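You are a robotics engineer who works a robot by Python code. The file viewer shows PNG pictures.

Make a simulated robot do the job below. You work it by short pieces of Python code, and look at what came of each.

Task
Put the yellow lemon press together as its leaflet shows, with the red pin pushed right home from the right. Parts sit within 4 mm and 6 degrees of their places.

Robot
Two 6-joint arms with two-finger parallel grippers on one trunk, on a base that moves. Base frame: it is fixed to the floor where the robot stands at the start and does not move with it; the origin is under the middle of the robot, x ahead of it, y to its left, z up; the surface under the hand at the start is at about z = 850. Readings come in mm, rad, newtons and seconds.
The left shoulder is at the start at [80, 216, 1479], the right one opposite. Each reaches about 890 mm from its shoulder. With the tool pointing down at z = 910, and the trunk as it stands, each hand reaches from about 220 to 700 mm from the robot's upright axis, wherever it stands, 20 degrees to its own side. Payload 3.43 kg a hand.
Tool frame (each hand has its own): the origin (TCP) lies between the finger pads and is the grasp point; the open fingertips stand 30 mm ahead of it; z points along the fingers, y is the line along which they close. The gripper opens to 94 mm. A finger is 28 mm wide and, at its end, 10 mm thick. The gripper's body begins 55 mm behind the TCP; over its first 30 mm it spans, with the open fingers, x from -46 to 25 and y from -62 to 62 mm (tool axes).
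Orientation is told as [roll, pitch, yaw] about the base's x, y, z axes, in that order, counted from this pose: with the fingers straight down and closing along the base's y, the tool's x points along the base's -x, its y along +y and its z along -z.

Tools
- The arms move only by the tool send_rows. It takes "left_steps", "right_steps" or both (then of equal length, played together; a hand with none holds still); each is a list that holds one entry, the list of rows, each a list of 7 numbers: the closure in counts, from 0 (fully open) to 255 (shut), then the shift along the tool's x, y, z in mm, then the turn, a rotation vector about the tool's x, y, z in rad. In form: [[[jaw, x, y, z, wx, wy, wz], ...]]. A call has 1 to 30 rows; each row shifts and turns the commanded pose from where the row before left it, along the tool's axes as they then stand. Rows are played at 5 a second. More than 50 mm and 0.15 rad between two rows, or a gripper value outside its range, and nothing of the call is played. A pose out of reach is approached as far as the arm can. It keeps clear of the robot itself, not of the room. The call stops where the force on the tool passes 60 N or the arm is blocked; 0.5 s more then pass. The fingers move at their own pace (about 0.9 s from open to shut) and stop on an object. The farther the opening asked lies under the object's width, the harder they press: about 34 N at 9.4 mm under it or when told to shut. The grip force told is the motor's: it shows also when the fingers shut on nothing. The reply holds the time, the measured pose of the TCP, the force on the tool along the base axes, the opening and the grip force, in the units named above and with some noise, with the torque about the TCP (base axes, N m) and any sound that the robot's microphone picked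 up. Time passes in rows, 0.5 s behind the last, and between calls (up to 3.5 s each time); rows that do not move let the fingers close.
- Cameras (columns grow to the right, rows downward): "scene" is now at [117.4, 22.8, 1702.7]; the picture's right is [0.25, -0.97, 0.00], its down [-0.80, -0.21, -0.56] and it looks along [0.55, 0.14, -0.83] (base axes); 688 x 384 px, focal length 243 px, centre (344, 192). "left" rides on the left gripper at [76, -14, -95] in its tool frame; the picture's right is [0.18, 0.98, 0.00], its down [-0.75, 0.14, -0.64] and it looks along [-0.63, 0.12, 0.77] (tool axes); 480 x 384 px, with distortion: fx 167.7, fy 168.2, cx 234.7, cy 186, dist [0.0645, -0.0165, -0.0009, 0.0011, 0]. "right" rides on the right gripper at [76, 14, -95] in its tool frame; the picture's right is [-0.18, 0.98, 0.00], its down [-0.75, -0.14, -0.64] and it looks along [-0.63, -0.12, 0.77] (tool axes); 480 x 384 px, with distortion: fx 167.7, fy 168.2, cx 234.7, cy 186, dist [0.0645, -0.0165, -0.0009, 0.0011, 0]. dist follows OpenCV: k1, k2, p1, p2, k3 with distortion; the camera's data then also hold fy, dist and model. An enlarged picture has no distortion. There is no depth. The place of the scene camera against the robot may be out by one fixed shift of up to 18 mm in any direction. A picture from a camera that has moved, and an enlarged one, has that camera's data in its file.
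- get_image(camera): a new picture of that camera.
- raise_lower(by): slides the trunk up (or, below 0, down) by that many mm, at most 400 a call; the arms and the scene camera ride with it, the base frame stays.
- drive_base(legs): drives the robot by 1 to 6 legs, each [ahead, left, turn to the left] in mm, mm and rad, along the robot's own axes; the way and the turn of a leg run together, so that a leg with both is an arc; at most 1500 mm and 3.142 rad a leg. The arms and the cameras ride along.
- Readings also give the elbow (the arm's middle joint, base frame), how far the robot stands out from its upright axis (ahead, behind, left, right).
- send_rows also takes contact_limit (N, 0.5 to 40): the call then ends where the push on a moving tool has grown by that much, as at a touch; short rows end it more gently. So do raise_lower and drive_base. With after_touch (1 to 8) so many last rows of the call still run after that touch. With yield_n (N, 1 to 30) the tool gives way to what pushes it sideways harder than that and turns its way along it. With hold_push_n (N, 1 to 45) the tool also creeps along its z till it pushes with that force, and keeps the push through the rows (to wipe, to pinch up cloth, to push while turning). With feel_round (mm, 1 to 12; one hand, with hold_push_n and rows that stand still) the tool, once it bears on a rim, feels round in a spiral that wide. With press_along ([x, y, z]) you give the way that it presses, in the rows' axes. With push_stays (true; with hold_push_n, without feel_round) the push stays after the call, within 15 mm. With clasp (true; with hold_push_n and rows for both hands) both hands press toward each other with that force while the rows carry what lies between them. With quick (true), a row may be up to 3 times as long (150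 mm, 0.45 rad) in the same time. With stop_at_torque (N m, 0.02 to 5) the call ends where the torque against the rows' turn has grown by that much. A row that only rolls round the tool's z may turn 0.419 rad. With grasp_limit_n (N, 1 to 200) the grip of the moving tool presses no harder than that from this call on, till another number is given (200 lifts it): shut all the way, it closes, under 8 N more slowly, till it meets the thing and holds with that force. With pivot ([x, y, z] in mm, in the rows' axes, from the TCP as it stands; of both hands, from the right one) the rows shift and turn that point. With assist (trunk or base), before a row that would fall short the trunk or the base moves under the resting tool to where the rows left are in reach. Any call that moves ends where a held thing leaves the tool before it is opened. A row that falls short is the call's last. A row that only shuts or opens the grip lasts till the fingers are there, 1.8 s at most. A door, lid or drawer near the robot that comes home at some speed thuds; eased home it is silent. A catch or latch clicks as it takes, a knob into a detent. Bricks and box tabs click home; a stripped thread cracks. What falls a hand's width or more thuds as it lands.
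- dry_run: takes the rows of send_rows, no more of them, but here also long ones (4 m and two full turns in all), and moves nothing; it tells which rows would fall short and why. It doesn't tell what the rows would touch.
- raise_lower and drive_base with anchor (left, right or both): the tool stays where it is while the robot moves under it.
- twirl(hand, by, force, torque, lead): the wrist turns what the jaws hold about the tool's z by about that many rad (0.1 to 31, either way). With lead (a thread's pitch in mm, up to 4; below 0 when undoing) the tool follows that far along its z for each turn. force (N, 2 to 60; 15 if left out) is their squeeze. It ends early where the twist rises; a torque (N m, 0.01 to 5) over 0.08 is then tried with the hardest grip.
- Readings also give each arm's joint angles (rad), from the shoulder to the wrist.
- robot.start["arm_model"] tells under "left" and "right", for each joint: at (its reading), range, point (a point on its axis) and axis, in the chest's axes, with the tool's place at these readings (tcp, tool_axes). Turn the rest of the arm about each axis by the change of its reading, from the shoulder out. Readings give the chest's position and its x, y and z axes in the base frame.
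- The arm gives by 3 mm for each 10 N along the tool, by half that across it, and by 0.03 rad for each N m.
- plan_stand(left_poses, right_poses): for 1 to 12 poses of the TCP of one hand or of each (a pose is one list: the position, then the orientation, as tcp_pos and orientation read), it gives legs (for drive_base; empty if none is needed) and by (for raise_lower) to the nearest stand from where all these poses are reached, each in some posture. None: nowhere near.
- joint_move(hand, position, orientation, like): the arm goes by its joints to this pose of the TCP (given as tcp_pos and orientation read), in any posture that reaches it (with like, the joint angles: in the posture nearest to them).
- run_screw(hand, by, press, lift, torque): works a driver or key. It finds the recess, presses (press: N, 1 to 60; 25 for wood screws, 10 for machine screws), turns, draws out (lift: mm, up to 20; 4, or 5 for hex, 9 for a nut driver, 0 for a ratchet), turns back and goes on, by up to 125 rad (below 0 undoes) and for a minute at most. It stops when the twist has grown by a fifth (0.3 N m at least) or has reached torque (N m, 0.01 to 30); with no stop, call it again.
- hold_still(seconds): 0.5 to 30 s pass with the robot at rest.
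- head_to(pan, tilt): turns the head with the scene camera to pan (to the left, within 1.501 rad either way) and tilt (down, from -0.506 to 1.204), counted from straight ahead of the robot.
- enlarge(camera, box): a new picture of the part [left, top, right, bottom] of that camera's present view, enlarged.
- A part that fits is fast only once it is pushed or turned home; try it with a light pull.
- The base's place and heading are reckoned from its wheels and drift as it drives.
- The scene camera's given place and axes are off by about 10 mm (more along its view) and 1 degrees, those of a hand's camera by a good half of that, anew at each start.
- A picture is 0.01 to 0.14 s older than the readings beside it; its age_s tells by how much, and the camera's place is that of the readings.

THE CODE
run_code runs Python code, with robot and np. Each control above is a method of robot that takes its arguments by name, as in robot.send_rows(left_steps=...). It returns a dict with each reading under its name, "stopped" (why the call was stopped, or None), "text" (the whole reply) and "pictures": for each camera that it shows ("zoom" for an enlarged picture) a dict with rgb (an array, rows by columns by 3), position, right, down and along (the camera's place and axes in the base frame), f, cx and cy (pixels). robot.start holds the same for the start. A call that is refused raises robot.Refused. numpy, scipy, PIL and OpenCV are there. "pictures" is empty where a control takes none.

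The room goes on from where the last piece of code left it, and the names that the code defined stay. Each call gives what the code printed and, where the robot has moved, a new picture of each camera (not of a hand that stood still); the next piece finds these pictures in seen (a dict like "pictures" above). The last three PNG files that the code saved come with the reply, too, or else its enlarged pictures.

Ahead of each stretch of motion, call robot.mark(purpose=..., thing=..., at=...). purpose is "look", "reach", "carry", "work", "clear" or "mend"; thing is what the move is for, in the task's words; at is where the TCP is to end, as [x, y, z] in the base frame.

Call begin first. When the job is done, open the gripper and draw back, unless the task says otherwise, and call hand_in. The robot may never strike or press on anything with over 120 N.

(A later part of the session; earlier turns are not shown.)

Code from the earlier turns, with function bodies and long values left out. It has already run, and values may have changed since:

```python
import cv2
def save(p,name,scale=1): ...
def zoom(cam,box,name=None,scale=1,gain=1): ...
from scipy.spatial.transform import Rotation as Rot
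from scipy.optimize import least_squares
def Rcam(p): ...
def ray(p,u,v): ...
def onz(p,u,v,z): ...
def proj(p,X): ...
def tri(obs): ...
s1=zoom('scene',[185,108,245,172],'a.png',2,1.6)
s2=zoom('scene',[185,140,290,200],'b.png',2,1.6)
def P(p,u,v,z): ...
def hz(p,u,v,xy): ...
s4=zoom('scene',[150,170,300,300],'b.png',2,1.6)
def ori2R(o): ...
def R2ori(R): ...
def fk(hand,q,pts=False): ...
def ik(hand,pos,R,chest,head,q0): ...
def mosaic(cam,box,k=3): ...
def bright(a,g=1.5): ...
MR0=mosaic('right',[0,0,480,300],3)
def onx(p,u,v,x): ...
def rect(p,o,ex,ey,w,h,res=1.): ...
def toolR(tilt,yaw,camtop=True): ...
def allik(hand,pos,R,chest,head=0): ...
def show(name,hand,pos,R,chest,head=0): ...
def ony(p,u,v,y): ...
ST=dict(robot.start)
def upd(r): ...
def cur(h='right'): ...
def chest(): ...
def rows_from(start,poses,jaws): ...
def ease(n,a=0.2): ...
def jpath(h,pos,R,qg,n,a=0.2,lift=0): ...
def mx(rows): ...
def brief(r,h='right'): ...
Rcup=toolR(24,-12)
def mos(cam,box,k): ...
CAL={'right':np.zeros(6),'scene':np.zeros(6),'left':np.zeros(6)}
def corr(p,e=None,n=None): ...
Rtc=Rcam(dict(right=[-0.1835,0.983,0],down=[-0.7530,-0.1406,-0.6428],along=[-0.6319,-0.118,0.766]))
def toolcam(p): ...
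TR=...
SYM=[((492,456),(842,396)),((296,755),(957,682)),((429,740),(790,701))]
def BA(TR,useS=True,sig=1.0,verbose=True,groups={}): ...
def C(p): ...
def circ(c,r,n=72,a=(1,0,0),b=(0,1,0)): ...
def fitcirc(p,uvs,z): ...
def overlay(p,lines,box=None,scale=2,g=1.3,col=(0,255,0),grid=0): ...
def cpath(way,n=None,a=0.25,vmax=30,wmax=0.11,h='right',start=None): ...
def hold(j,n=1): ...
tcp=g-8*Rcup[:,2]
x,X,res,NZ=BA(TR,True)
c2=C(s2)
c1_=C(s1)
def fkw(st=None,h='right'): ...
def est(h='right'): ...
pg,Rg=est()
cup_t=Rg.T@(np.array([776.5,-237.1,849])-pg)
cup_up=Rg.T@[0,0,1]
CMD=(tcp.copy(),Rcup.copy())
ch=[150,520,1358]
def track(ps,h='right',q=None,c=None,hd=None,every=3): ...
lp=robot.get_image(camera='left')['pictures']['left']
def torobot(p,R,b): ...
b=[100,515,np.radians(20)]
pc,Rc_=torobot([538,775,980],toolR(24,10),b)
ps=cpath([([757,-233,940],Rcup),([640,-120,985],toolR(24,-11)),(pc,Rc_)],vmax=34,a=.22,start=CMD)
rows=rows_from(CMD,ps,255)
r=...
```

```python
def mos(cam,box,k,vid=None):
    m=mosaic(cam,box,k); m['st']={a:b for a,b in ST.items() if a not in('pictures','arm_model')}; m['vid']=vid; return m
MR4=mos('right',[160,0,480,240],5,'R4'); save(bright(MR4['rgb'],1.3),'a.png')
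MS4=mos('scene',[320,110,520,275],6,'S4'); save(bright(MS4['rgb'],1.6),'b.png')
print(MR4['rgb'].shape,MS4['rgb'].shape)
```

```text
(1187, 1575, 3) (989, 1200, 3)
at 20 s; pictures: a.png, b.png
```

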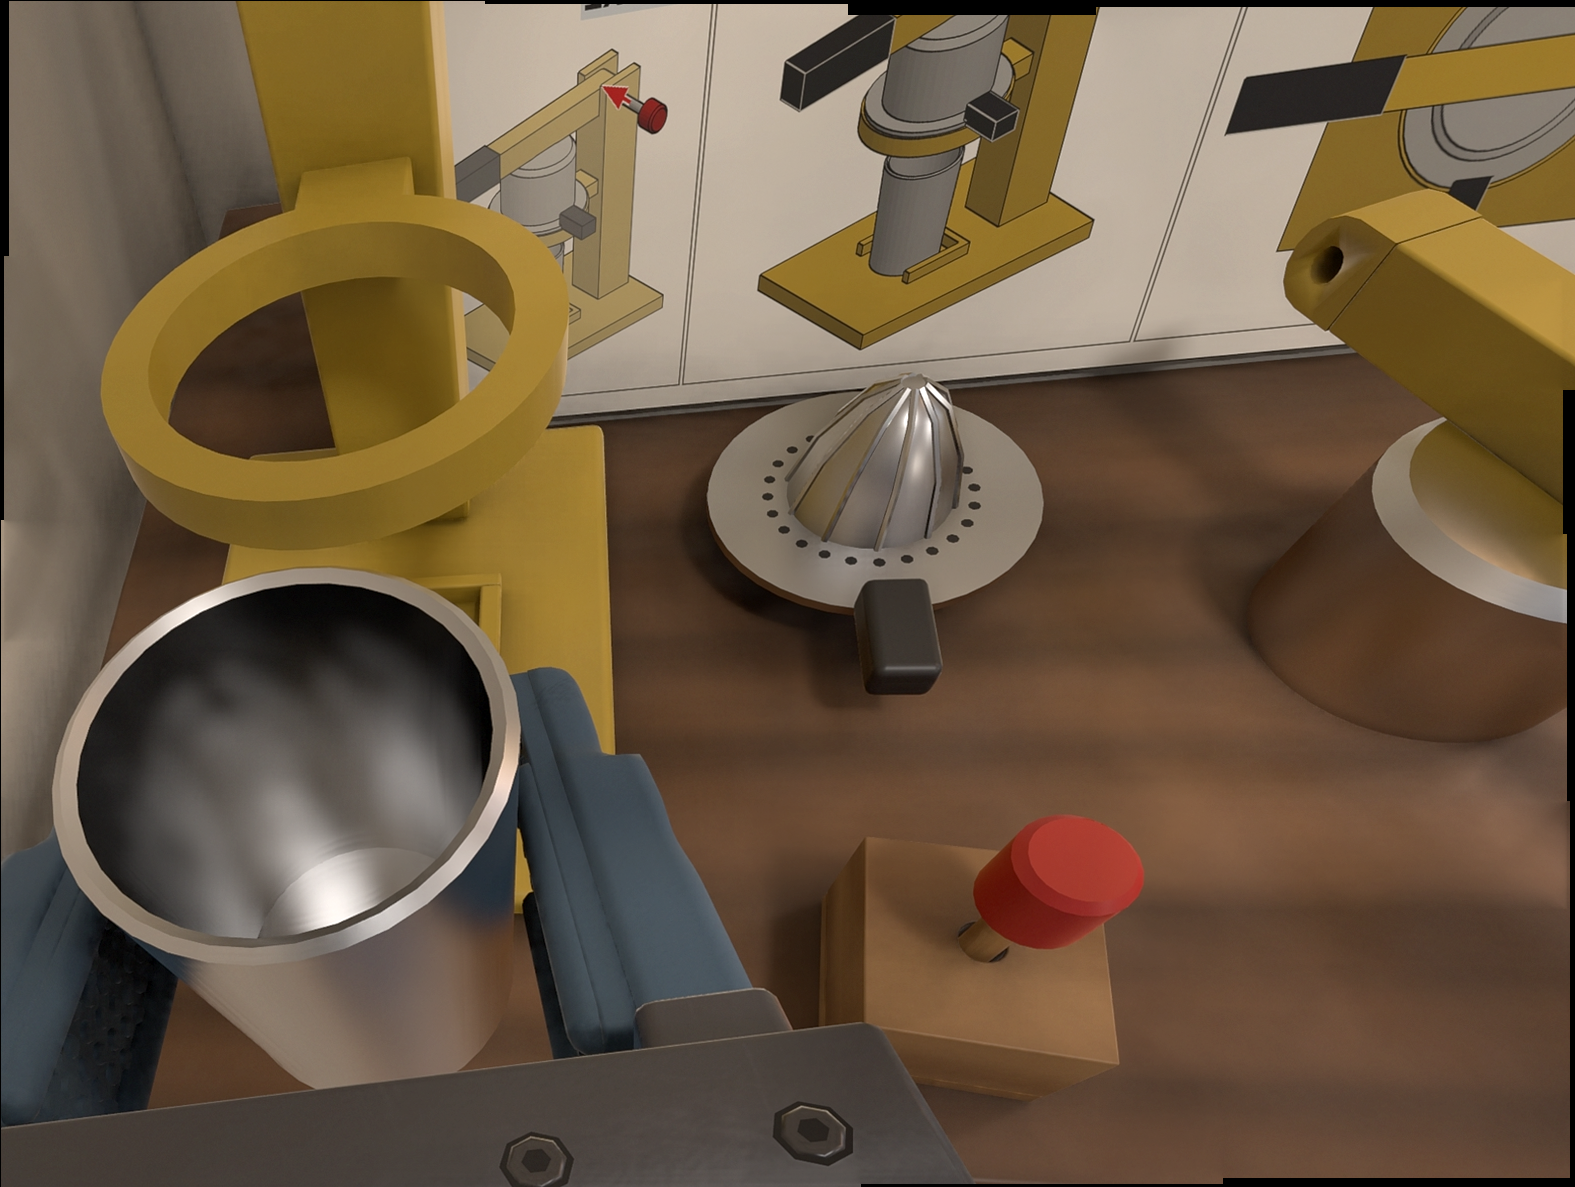

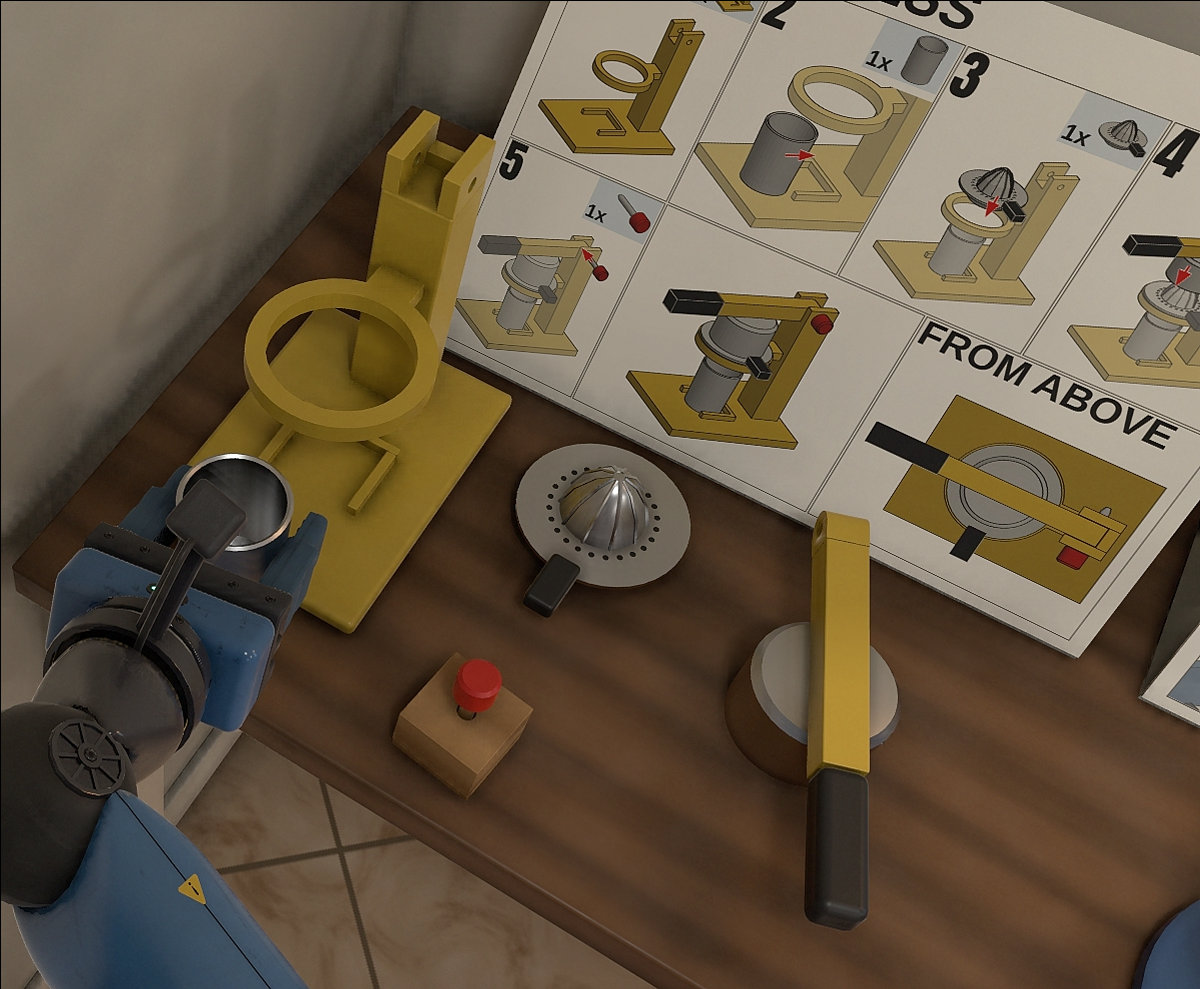

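```python
def h2(p,u,v): return (p,u/2,v/2)
TR[9].append((MS4,821,764));TR[10].append((MS4,869,770));TR[11]+=[(MR4,1396,244),(MS4,826,540)];TR[12]+=[(MR4,1481,216),(MS4,869,546)]
NT=dict(tip=[(MR4,914,381),(MS4,618,469),h2(s2,845,159),h2(s1,1104,537)],
blkBL=[(MR4,867,837),(MS4,456,653)],blkFR=[(MR4,1119,1063),(MS4,476,771),h2(s2,632,658)],blkFL=[(MS4,401,712),h2(s2,504,611)],blkBR=[(MS4,533,711),h2(s2,724,543)],
pin=[(MR4,1080,858),(MS4,480,677),h2(s2,566,503)],
l1=[(MR4,1226,134),(MS4,865,440),(MR0,1217,457.5)],l2=[(MR4,1278,251),(MS4,884,509),(MR0,1166.5,432)],l3=[(MR4,860,349),(MS4,669,445),(MR0,1310,390.5)],l4=[(MR4,760,276),(MS4,629,371),h2(s1,1155,394)],l5=[(MR4,1094,220),(MS4,798,441)],l6=[(MR4,603,88),(MS4,582,249),h2(s1,1017,228)],
fenceBR=[(MR4,500,574),(MS4,400,451),h2(s1,817,600)],brk=[(MR4,408,157),(MS4,423,287),h2(s1,696,329)],
fenceFRi=[(MS4,348,506),h2(s1,726,699)],fenceFRo=[(MS4,357,510),h2(s1,744,702)],
cLFo=[(MS4,387,154),h2(s1,500,134)],cLFi=[(MS4,402,160),h2(s1,521,137)],cRFi=[(MS4,444,178),h2(s1,587,148)],cRFo=[(MS4,460,184),h2(s1,611,152)],cRBo=[(MS4,495,141),h2(s1,673,78)],cLBo=[(MS4,423,110),h2(s1,563,62)],
hole=[(MS4,472,185),h2(s1,658,153)])
import inspect
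ttc=np.array([76.,14.2,-95.])
def toolpose(p,n=None):
    c=corr(p,np.zeros(6),n); R=np.c_[c['right'],c['down'],c['along']]@Rtc.T; return c['position']-R@ttc,R
SCR=[np.array([25.2,y,-63.4]) for y in(-37.8,-20.55,20.55,37.8)]
TP=[(MS4,'R4',SCR[i],uv) for i,uv in enumerate([(108,537),(146,549),(232,585),(272,599)])]
def BA(TR,sig=1.0,verbose=True,groups={},TP=[]):
    views={}
    for t in TR:
        for o in t: views.setdefault(o[0]['vid'],o[0])
    vids=list(views); nv=len(vids); gs=sorted(set(groups.values())); ng=len(gs)
    vi=np.array([vids.index(o[0]['vid']) for t in TR for o in t]); pi=np.array([i for i,t in enumerate(TR) for o in t])
    xy=np.array([[(o[1]-o[0]['cx'])/o[0]['f'],(o[2]-o[0]['cy'])/o[0]['f']] for t in TR for o in t]); ff=np.array([min(o[0]['f'],1100) for t in TR for o in t])
    X0=np.array([tri([(corr(o[0]),o[1],o[2]) for o in t])[0] for t in TR])
    nc=12+6*nv+3*ng
    C0=np.array([views[v]['position'] for v in vids]);R0_=np.array([Rcam(views[v]) for v in vids]); isr=np.array([views[v]['cam']=='right' for v in vids])
    gi=np.array([gs.index(groups[v])+1 if v in groups else 0 for v in vids])
    def cams(x,cal=True):
        e=np.where(isr[:,None],x[:6],x[6:12])*cal; n=x[12:12+6*nv].reshape(-1,6); g=np.r_[np.zeros(3),x[12+6*nv:]].reshape(-1,3)[gi]
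        pos=C0+np.einsum('nij,nj->ni',R0_,e[:,:3])+n[:,:3]; R=Rot.from_rotvec(n[:,3:]).as_matrix()@R0_@Rot.from_rotvec(e[:,3:]).as_matrix()
        G=Rot.from_rotvec(g*[0,0,1]).as_matrix(); return np.einsum('nij,nj->ni',G,pos)+g*[1,1,0],G@R
    def pts(C,Rm):
        d=np.einsum('nij,nj->ni',Rm[vi],np.c_[xy,np.ones(len(xy))]); d/=np.linalg.norm(d,axis=1)[:,None]
        w=(ff/np.linalg.norm(X0[pi]-C[vi],axis=1))**2
        M=(np.eye(3)-d[:,:,None]*d[:,None,:])*w[:,None,None]; A=np.zeros((len(TR),3,3));b=np.zeros((len(TR),3))
        np.add.at(A,pi,M);np.add.at(b,pi,np.einsum('nij,nj->ni',M,C[vi])); return np.linalg.solve(A,b[...,None])[...,0]
    def rep(x):
        C,Rm=cams(x); X=pts(C,Rm); c=np.einsum('nij,ni->nj',Rm[vi],X[pi]-C[vi]); return (c[:,:2]/c[:,2:]-xy)*ff[:,None],X
    def tp(x):
        C,Rm=cams(x);Cn,Rn=cams(x,False);out=[]
        for p,hv,pt,uv in TP:
            i,j=vids.index(p['vid']),vids.index(hv); X=Cn[j]+Rn[j]@Rtc.T@(pt-ttc); c=Rm[i].T@(X-C[i])
            out+=[(c[0]/c[2]*p['f']+p['cx']-uv[0])/2,(c[1]/c[2]*p['f']+p['cy']-uv[1])/2]
        return np.array(out)
    def sym(x):
        tc=corr(toolcam(MR0),x[:6]); out=[];P_=[]
        for a,b in SYM:
            o,d=ray(tc,*a);o2,d2=ray(tc,*b);m=np.array([1,-1,1]);o2=o2*m;d2=d2*m
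            n=np.cross(d,d2);n/=np.linalg.norm(n); out.append((o-o2)@n/0.4)
            s=np.linalg.lstsq(np.c_[d,-d2],o2-o,rcond=None)[0];P_.append(o+d*s[0])
        out+=[(abs(P_[0][1])-47.05)/0.6,(P_[0][2]-30)/1.2,(P_[1][0]-25)/1.]
        return np.array(out),P_
    def f(x):
        r_=rep(x)[0].ravel()/sig; r_=np.sign(r_)*np.sqrt(2*4*(np.sqrt(1+r_**2/4)-1))
        pri=np.r_[x[:3]/4,x[3:6]/.008,x[6:9]/12,x[9:12]/.014,(x[12:12+6*nv].reshape(-1,6)/[.5,.5,.5,.001,.001,.001]).ravel(),(x[12+6*nv:].reshape(-1,3)/[30,30,.03]).ravel()]
        return np.r_[r_,pri,sym(x)[0],tp(x)]
    x0=np.zeros(nc);x0[:6]=CAL['right'];x0[6:12]=CAL['scene']
    sc=np.r_[np.tile([1,1,1,.002,.002,.002],2+nv),np.tile([1,1,.002],ng)]
    s=least_squares(lambda y:f(y*sc),x0/sc+1e-3,diff_step=None,max_nfev=40); xx=s.x*sc; r_,X=rep(xx)
    sd=np.sqrt(np.diag(np.linalg.inv(s.jac.T@s.jac)))*sc
    if verbose:
        print('right',xx[:3],xx[3:6]*1000,'sd',sd[:3],sd[3:6]*1000);print('scene',xx[6:9],xx[9:12]*1000,'sd',sd[6:9],sd[9:12]*1000);print('rms',np.sqrt((r_**2).mean()),'sym',sym(xx),'groups',xx[12+6*nv:],'tp',tp(xx))
        for k in np.argsort(-np.abs(r_).max(1))[:4]: print(' worst',pi[k],vids[vi[k]],r_[k])
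    Cc,Rm=cams(xx)
    return xx,X,r_,{v:(Cc[k],Rm[k]) for k,v in enumerate(vids)},{v:xx[12+6*k:18+6*k] for k,v in enumerate(vids)}
GR={v:0 for v in['R0','R1','R2','R3','S0','S1','S2']}
def C(p):
    if p.get('vid') in CAMS:
        q=dict(p);c,R=CAMS[p['vid']];q.update(position=c,right=R[:,0],down=R[:,1],along=R[:,2]);return q
    return corr(p)
def refit(pr=True):
    global CAMS,NZ,PT
    x,X,res,CAMS,NZ=BA(TR+list(NT.values()),groups=GR,TP=TP); CAL['right']=x[:6].copy();CAL['scene']=x[6:12].copy()
    PT=dict(zip(['t%d'%i for i in range(len(TR))]+list(NT),X))
    if pr:
        for k,v in PT.items():
            if not k.startswith('auto'): print(k,v.round(1))
refit()
```

```text
right [5.142 1.029 1.207] [-2.66  11.999  1.234] sd [0.32  0.68  1.679] [1.982 1.964 1.809]
scene [ -5.224 -11.962   7.544] [ -9.158 -15.176  -5.157] sd [1.609 2.106 2.613] [2.398 1.789 1.966]
rms 0.977699590760684 sym (array([ 0.157,  0.042, -0.203, -0.444, -0.259, -0.664]), [array([ 13.044, -46.784,  29.689]), array([ 24.336, -37.927, -62.811]), array([ 24.606, -20.682, -62.942])]) groups [1.497 0.516 0.009] tp [ 2.2   -0.273  0.495  0.577 -0.356 -0.728 -2.259 -0.56 ]
 worst 0 R0 [ 6.099 -3.364]
 worst 21 S4 [-0.109 -5.701]
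 worst 13 S4 [1.004 4.372]
 worst 21 R4 [1.865 3.59 ]
t0 [ 799.2 -308.8  853.7]
t1 [ 990.9 -306.7  851.4]
t2 [841.1  13.  907.4]
t3 [852.9  -9.3 927. ]
t4 [750.9  70.7 864.3]
t5 [752.9 -84.8 905.1]
t6 [624.3   7.8 877.6]
t7 [ 631.7 -177.3  875.3]
t8 [ 779.7 -231.7  915.2]
t9 [621.5 489.8 921.2]
t10 [629.3 469.9 921.6]
t11 [745.1 536.  922.5]
t12 [752.7 515.8 922.9]
tip [731.3 644.7 906.7]
blkBL [592.1 667.3 884.9]
blkFR [537.2 625.4 885.6]
blkFL [543.1 673.5 886.3]
blkBR [584.2 617.8 886.7]
pin [565.  646.4 924.3]
l1 [831.5 541.7 909. ]
l2 [816.4 513.8 881.5]
l3 [805.1 636.  866.6]
l4 [818.  674.9 889.1]
l5 [823.2 571.6 893. ]
l6 [846.  732.1 936.3]
fenceBR [698.8 761.7 872.5]
brk [732.2 782.8 974. ]
fenceFRi [645.3 766.2 874.6]
fenceFRo [647.4 761.1 872.3]
cLFo [ 732.4  817.5 1053.5]
cLFi [ 732.   808.5 1054.5]
cRFi [ 733.8  784.8 1053.6]
cRFo [ 734.5  776.  1053.7]
cRBo [ 772.7  776.4 1053.9]
cLBo [ 771.2  818.6 1054. ]
hole [ 750.8  775.3 1040.4]
at 20 s; pictures: none, as the robot has not moved
```

```python
def crop(p,box,scale=4,g=1.5,step=10):
    a=overlay(p,[],box,scale,g)
    for x in range((box[0]//step+1)*step,box[2],step):
        X=int((x-box[0])*scale); cv2.line(a,(X,0),(X,6),(0,255,255),1)
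        if x%(2*step)==0: cv2.putText(a,str(x),(X-12,18),0,.38,(0,255,255))
    for y in range((box[1]//step+1)*step,box[3],step):
        Y=int((y-box[1])*scale); cv2.line(a,(0,Y),(6,Y),(0,255,255),1)
        if y%(2*step)==0: cv2.putText(a,str(y),(8,Y+4),0,.38,(0,255,255))
    return a
ro_R4=[(101,390),(160,272),(260,219),(470,201),(568,300),(520,405),(400,478),(270,501),(140,467)]
ri_R4=[(148,378),(220,270),(380,221),(490,255),(515,305),(460,393),(290,461),(180,435)]
ro_S4=[(244,350),(275,297),(340,278),(438,360),(405,410),(340,427),(270,400)]
ri_S4=[(266,350),(340,293),(418,355),(340,410)]
for z in(970,973,976): print(z,fitcirc(C(MR4),ro_R4,z),fitcirc(C(MR4),ri_R4,z),'|',fitcirc(C(MS4),ro_S4,z),fitcirc(C(MS4),ri_S4,z),fitcirc(C(s1),np.array([(398,490),(712,425),(590,345),(500,562)])/2,z))
def box3(x0,x1,y0,y1,z0,z1):
    r=lambda z:np.array([[x0,y0,z],[x1,y0,z],[x1,y1,z],[x0,y1,z],[x0,y0,z]],float)
    return [r(z0),r(z1)]+[np.array([[x,y,z0],[x,y,z1]],float) for x in(x0,x1) for y in(y0,y1)]
print('col foot',hz(C(s1),836,541,[733.5,776]),hz(C(MR4),468*2,518*2,[733.5,776]))
print('fence',[P(C(s1),*uv,872).round(1) for uv in [(582,668),(598,672),(655,569),(666,580),(800,607),(817,600),(726,699),(744,702)]])
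print('plate',[P(C(s2),*uv,862).round(1) for uv in [(107,437),(470,520),(745,105)]],[onz(C(MS4),*uv,862).round(1) for uv in[(352,628),(511,397)]],onz(C(MR4),603,427,862))
L=box3(733,773,776,818,863,1054)+box3(580,780,727,867,850,863)+box3(646,699,761,833,863,872)+[circ([666,797,974],52),circ([666,797,974],41),circ([751,776,1040.3],4.5,a=(1,0,0),b=(0,0,1))]
save(np.hstack([overlay(C(MS4),L,[180,90,530,650],2,1.6),overlay(C(MR4),L,[60,0,660,1120],1)]),'a.png')
save(overlay(C(s1),L,[170,0,540,384],3,1.6),'b.png')
```

```text
970 (array([673.05, 797.23,  53.98]), np.float64(1.2)) (array([672.74, 797.12,  41.84]), np.float64(1.12)) | (array([670.12, 797.68,  51.93]), np.float64(0.88)) (array([670.57, 797.22,  41.  ]), np.float64(0.04)) (array([669.91, 801.07,  52.35]), np.float64(0.09))
973 (array([667.9 , 795.93,  52.57]), np.float64(1.17)) (array([667.6 , 795.83,  40.75]), np.float64(1.09)) | (array([667.83, 796.63,  51.67]), np.float64(0.88)) (array([668.28, 796.18,  40.8 ]), np.float64(0.04)) (array([667.7 , 797.93,  52.14]), np.float64(0.09))
976 (array([662.75, 794.63,  51.16]), np.float64(1.14)) (array([662.46, 794.53,  39.66]), np.float64(1.06)) | (array([665.55, 795.59,  51.42]), np.float64(0.87)) (array([665.99, 795.14,  40.6 ]), np.float64(0.04)) (array([665.5 , 794.79,  51.93]), np.float64(0.09))
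col foot [732.786 776.578 865.412] [733.648 774.584 865.768]
fence [array([645.9, 829.1, 872. ]), array([645.8, 822.2, 872. ]), array([696.8, 830.5, 872. ]), array([693. , 823.2, 872. ]), array([694.4, 766.1, 872. ]), array([699.2, 761.8, 872. ]), array([646.9, 768.6, 872. ]), array([647.4, 761.3, 872. ])]
plate [array([582.8, 864.2, 862. ]), array([584.5, 723.6, 862. ]), array([781.5, 728.6, 862. ])] [array([584.3, 725. , 862. ]), array([781.3, 729.2, 862. ])] [781.831 726.914 862.   ]
at 20 s; pictures: a.png, b.png
```

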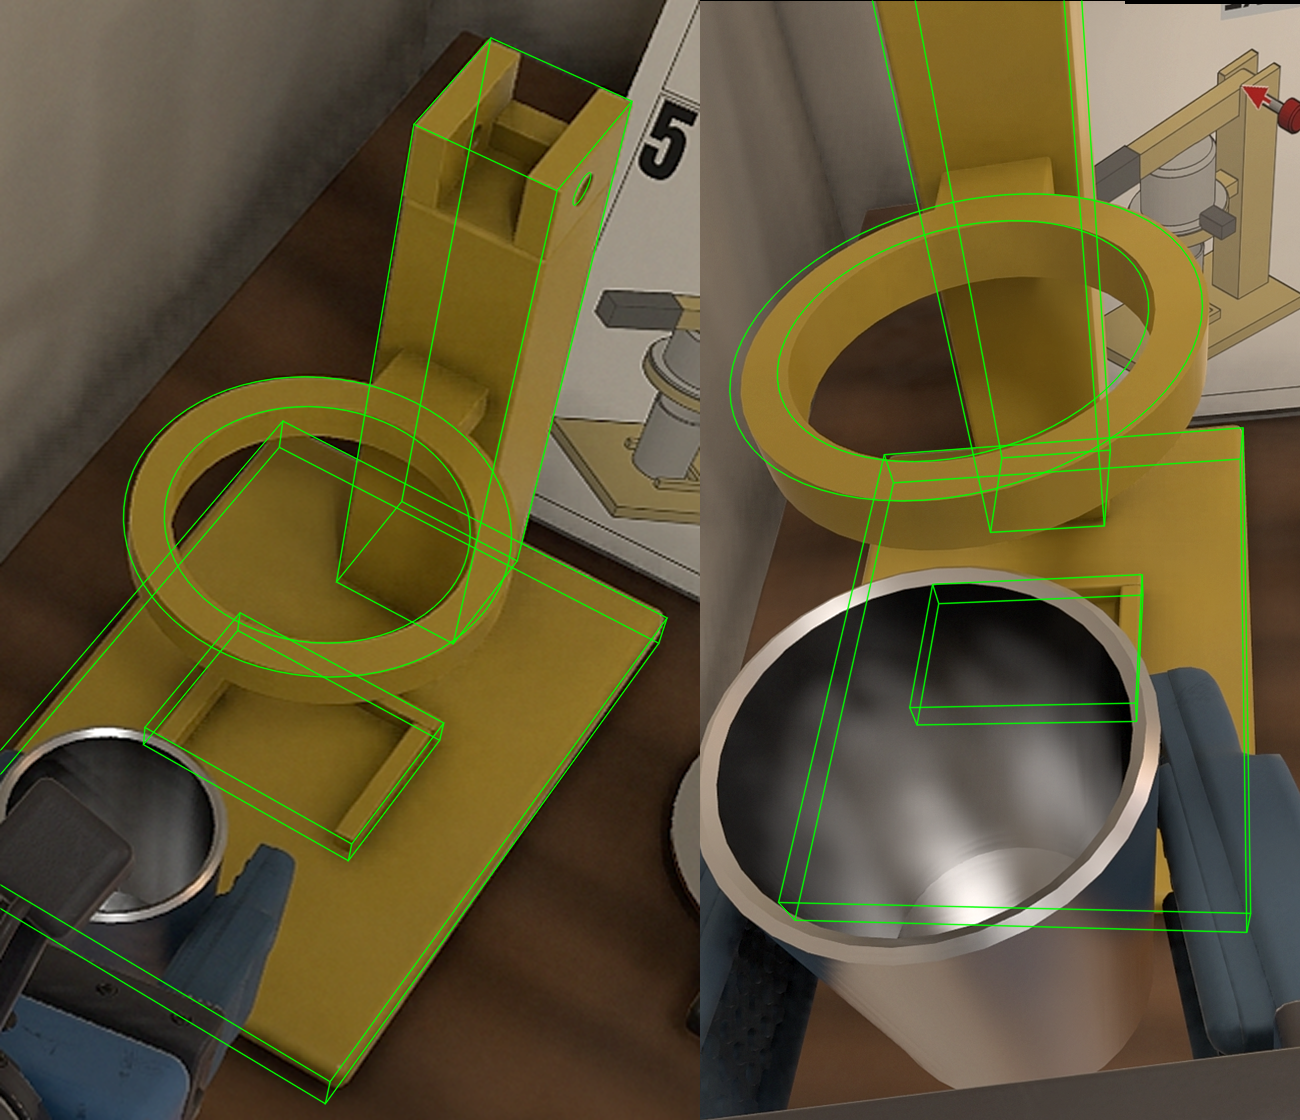

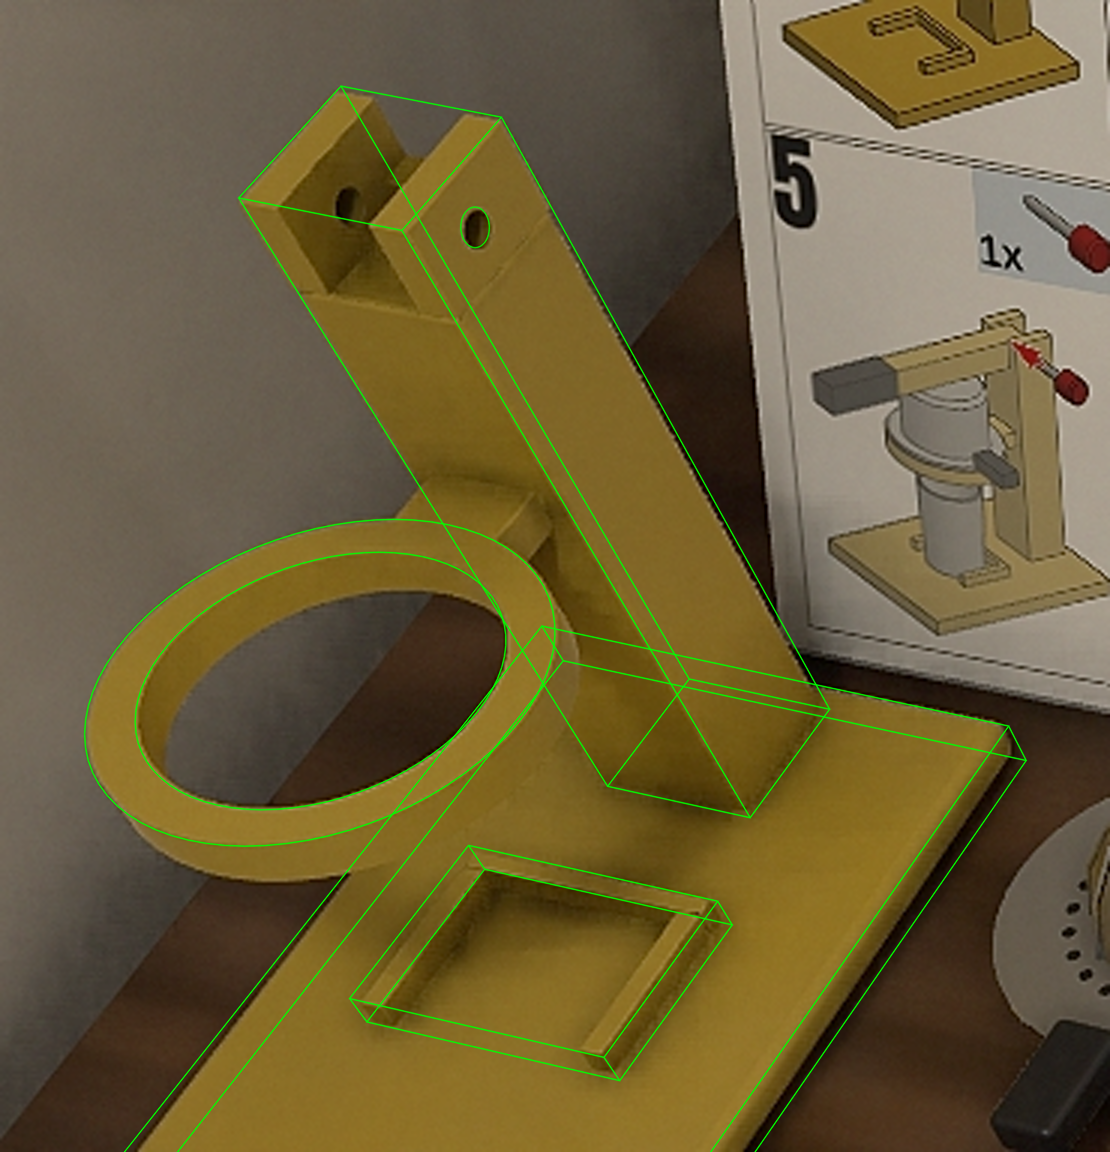

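```python
for z in(958,960,962): print(z,np.linalg.norm(onz(C(MR4),290,549,z)[:2]-[667.8,796.2]),np.linalg.norm(onz(C(MR4),385,276,z)[:2]-[667.8,796.2]),np.linalg.norm(P(C(s1),520,587,z)[:2]-[667.8,797.5]))
G=Rot.from_euler('z',0.361+0.002).as_matrix()
p0,R0c=est(); print(p0,R0c@cup_up,p0+R0c@cup_t,toolpose(MR4,NZ['R4'])[0])
Rin=toolR(24,6)
def tcp_for(pt,R,off): return np.array(pt,float)-R@off
ps=cpath([(tcp_for([556,790,893],Rin,cup_t),Rin),(tcp_for([578,794,877],Rin,cup_t),Rin),(tcp_for([608,795,871],Rin,cup_t),Rin)],vmax=14,start=(p0,toolR(24,10.8)))
rows=rows_from((p0,toolR(24,10.8)),ps,255); print(len(rows),mx(rows))
for p,R in ps: print((p+R@cup_t).round(1))
print(robot.dry_run(right_steps=[rows])['text'])
```

```text
958 49.00137434861404 46.31487851066714 49.91013770064697
960 51.1854422349148 42.73077415211326 51.60320554434993
962 53.38858624612359 39.187778156656876 53.35171804178947
[527.815 776.627 979.472] [ 0.    -0.002  1.   ] [535.232 778.053 937.489] [527.94  775.769 979.206]
11 (np.float64(13.7), np.float64(0.022))
[535.7 778.9 935. ]
[537.4 781.  927.6]
[541.5 784.  916.2]
[547.5 787.  904.9]
[554.4 789.5 895. ]
[563.1 791.9 885.9]
[574.4 793.7 878.5]
[586.3 794.5 874.4]
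[598.  794.9 871.8]
[605.4 795.  871.1]
[608. 795. 871.]
every row is in reach
at 20 s; pictures: scene
```

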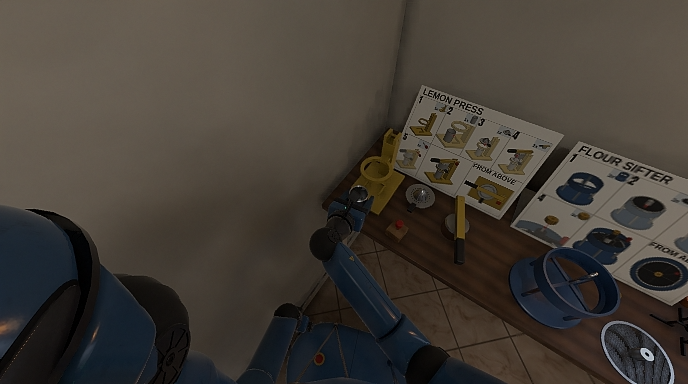

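```python
robot.mark(purpose='carry',thing='cup of the lemon press',at=tcp_for([667.8,796,864],Rin,cup_t).tolist())
r=upd(robot.send_rows(right_steps=[rows])); brief(r)
p0,R0c=est(); print(p0,R0c@cup_up,p0+R0c@cup_t)
MR5=mos('right',[130,0,480,240],4,'R5'); save(bright(MR5['rgb'],1.3),'a.png')
MS5=mos('scene',[330,115,444,240],6,'S5'); save(overlay(MS5,[],None,1.5,1.7),'b.png')
```

```text
stopped: stopped in row 10 (right hand): the held thing left the tool; the commanded pose is now the measured one | pos [597.3, 794.3, 911.6] ori [0.006, 1.15, -3.039] F [-0.1, 0.0, 0.5] T [-0.04, 0.01, -0.01] open 34.0 0.2 q [-0.846, 0.328, 0.0, 1.258, -1.1, -1.161, -1.789] chest [92.3, 513.0, 1359.8] base [91.8, 511.3, 0.361]
  > right joints allow a turn about the tool's z of: [4.712, -1.222]
  > stopped in row 10 (right hand): the held thing left the tool; the commanded pose is now the measured one
[597.22  794.679 912.089] [ 0.    -0.003  1.   ] [604.714 795.473 870.103]
at 23 s; pictures: scene, right, a.png, b.png
```

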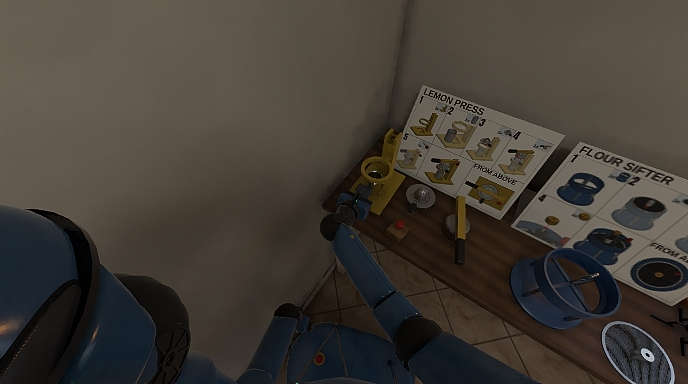

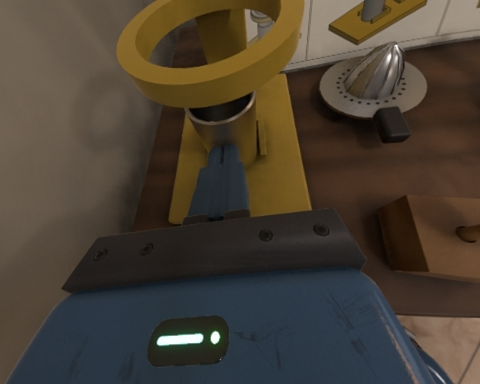

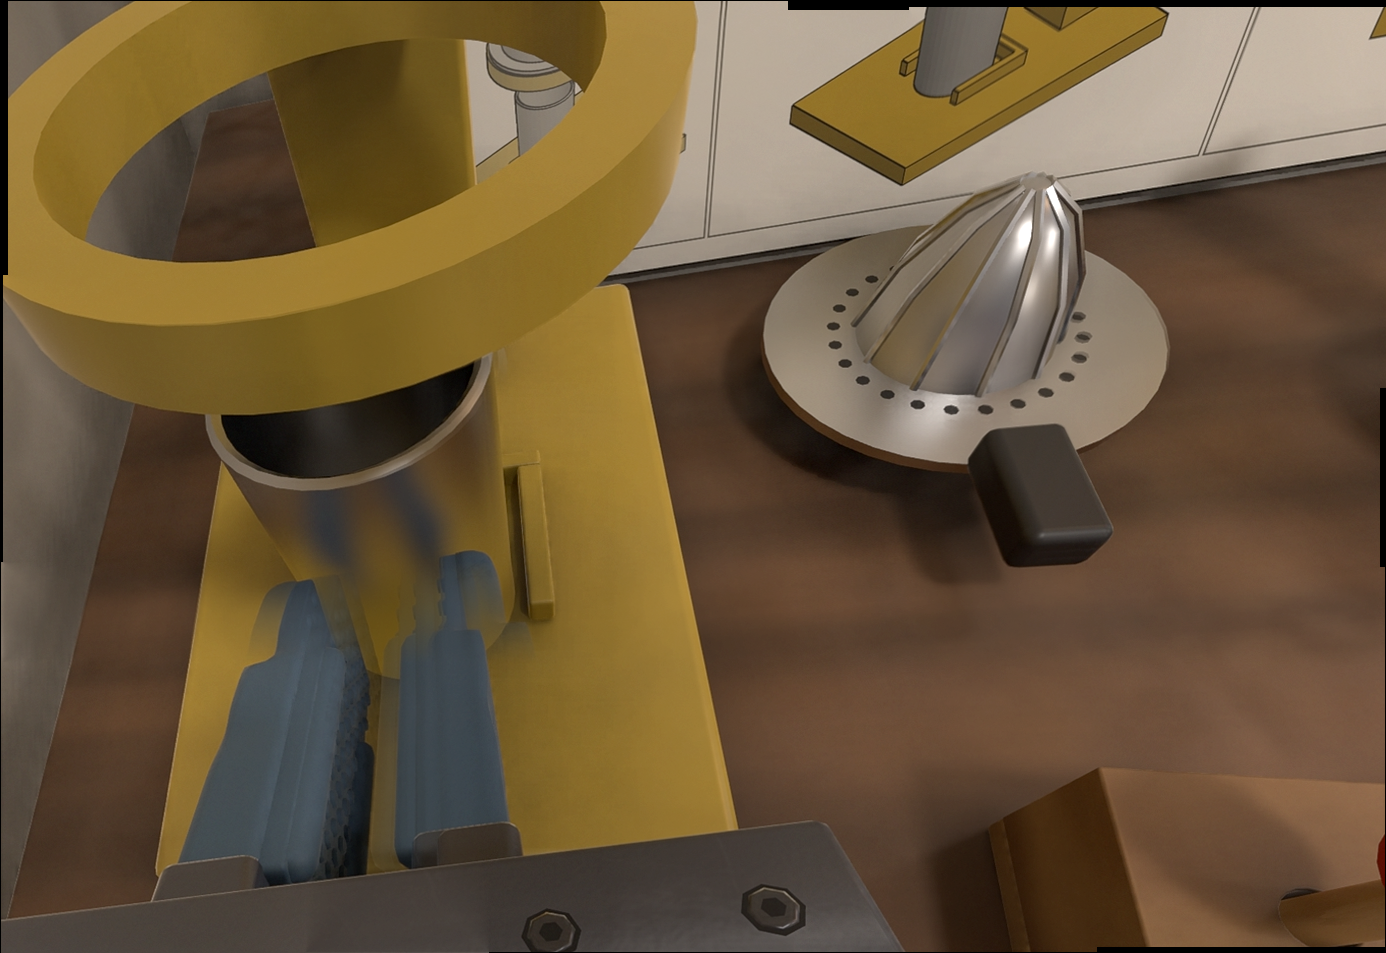

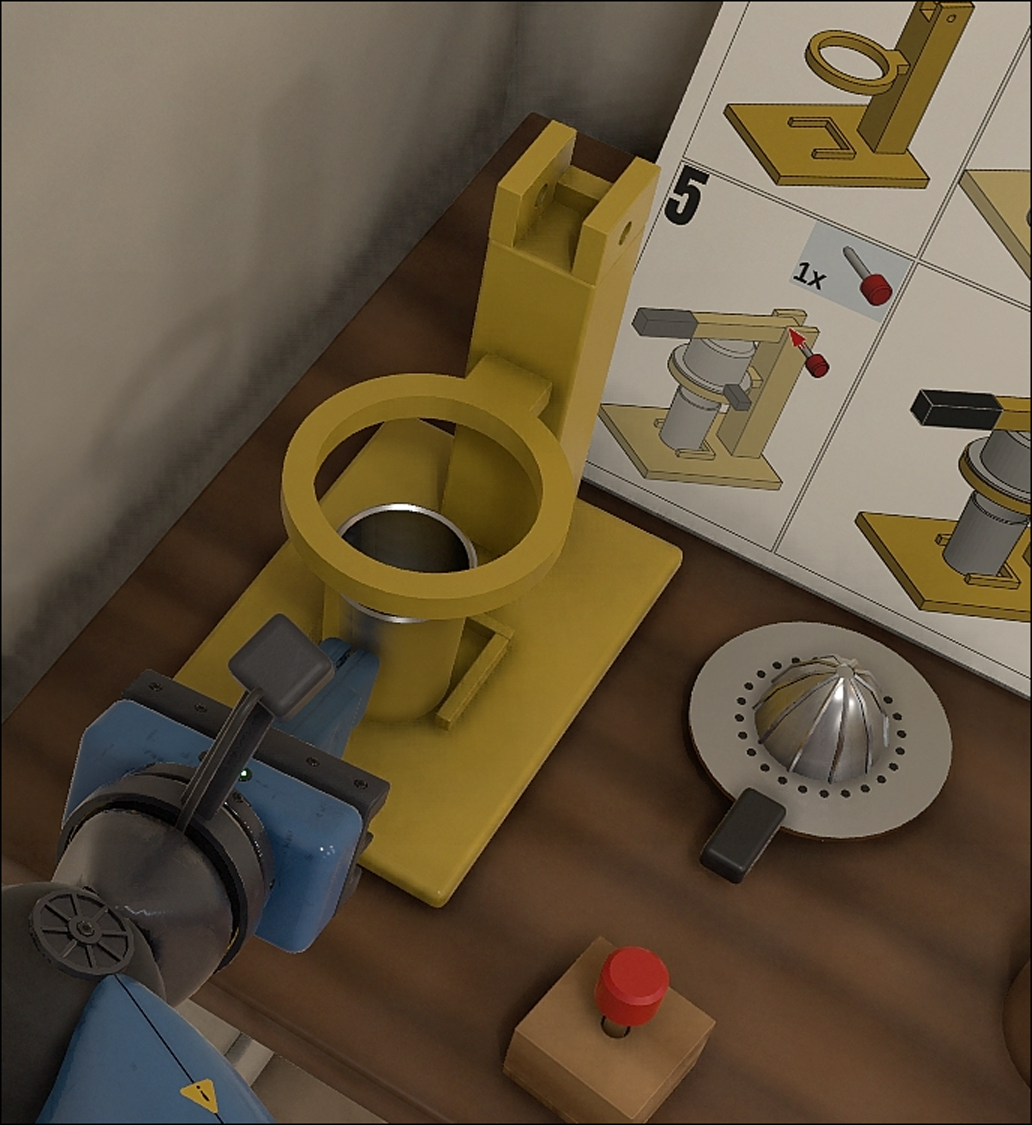

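```python
MR6=mos('right',[130,0,480,240],4,'R6'); save(bright(MR6['rgb'],1.3),'a.png')
MS6=mos('scene',[330,115,444,240],6,'S6'); save(crop(MS6,[140,290,400,540],4,1.9),'b.png')
print(MR5['position'],MR6['position'],MS4['position'],MS6['position'])
r=robot.get_image(camera='right'); print(r['text'])
save(crop(MR6,[170,330,590,730],2.5,1.5,20),'c.png')
```

```text
[ 543.2  776.7 1021.2] [ 541.8  776.4 1021.2] [ 193.7  571.4 1583. ] [ 193.9  574.6 1582.9]
taken
at 23 s; pictures: a.png, b.png, c.png
```

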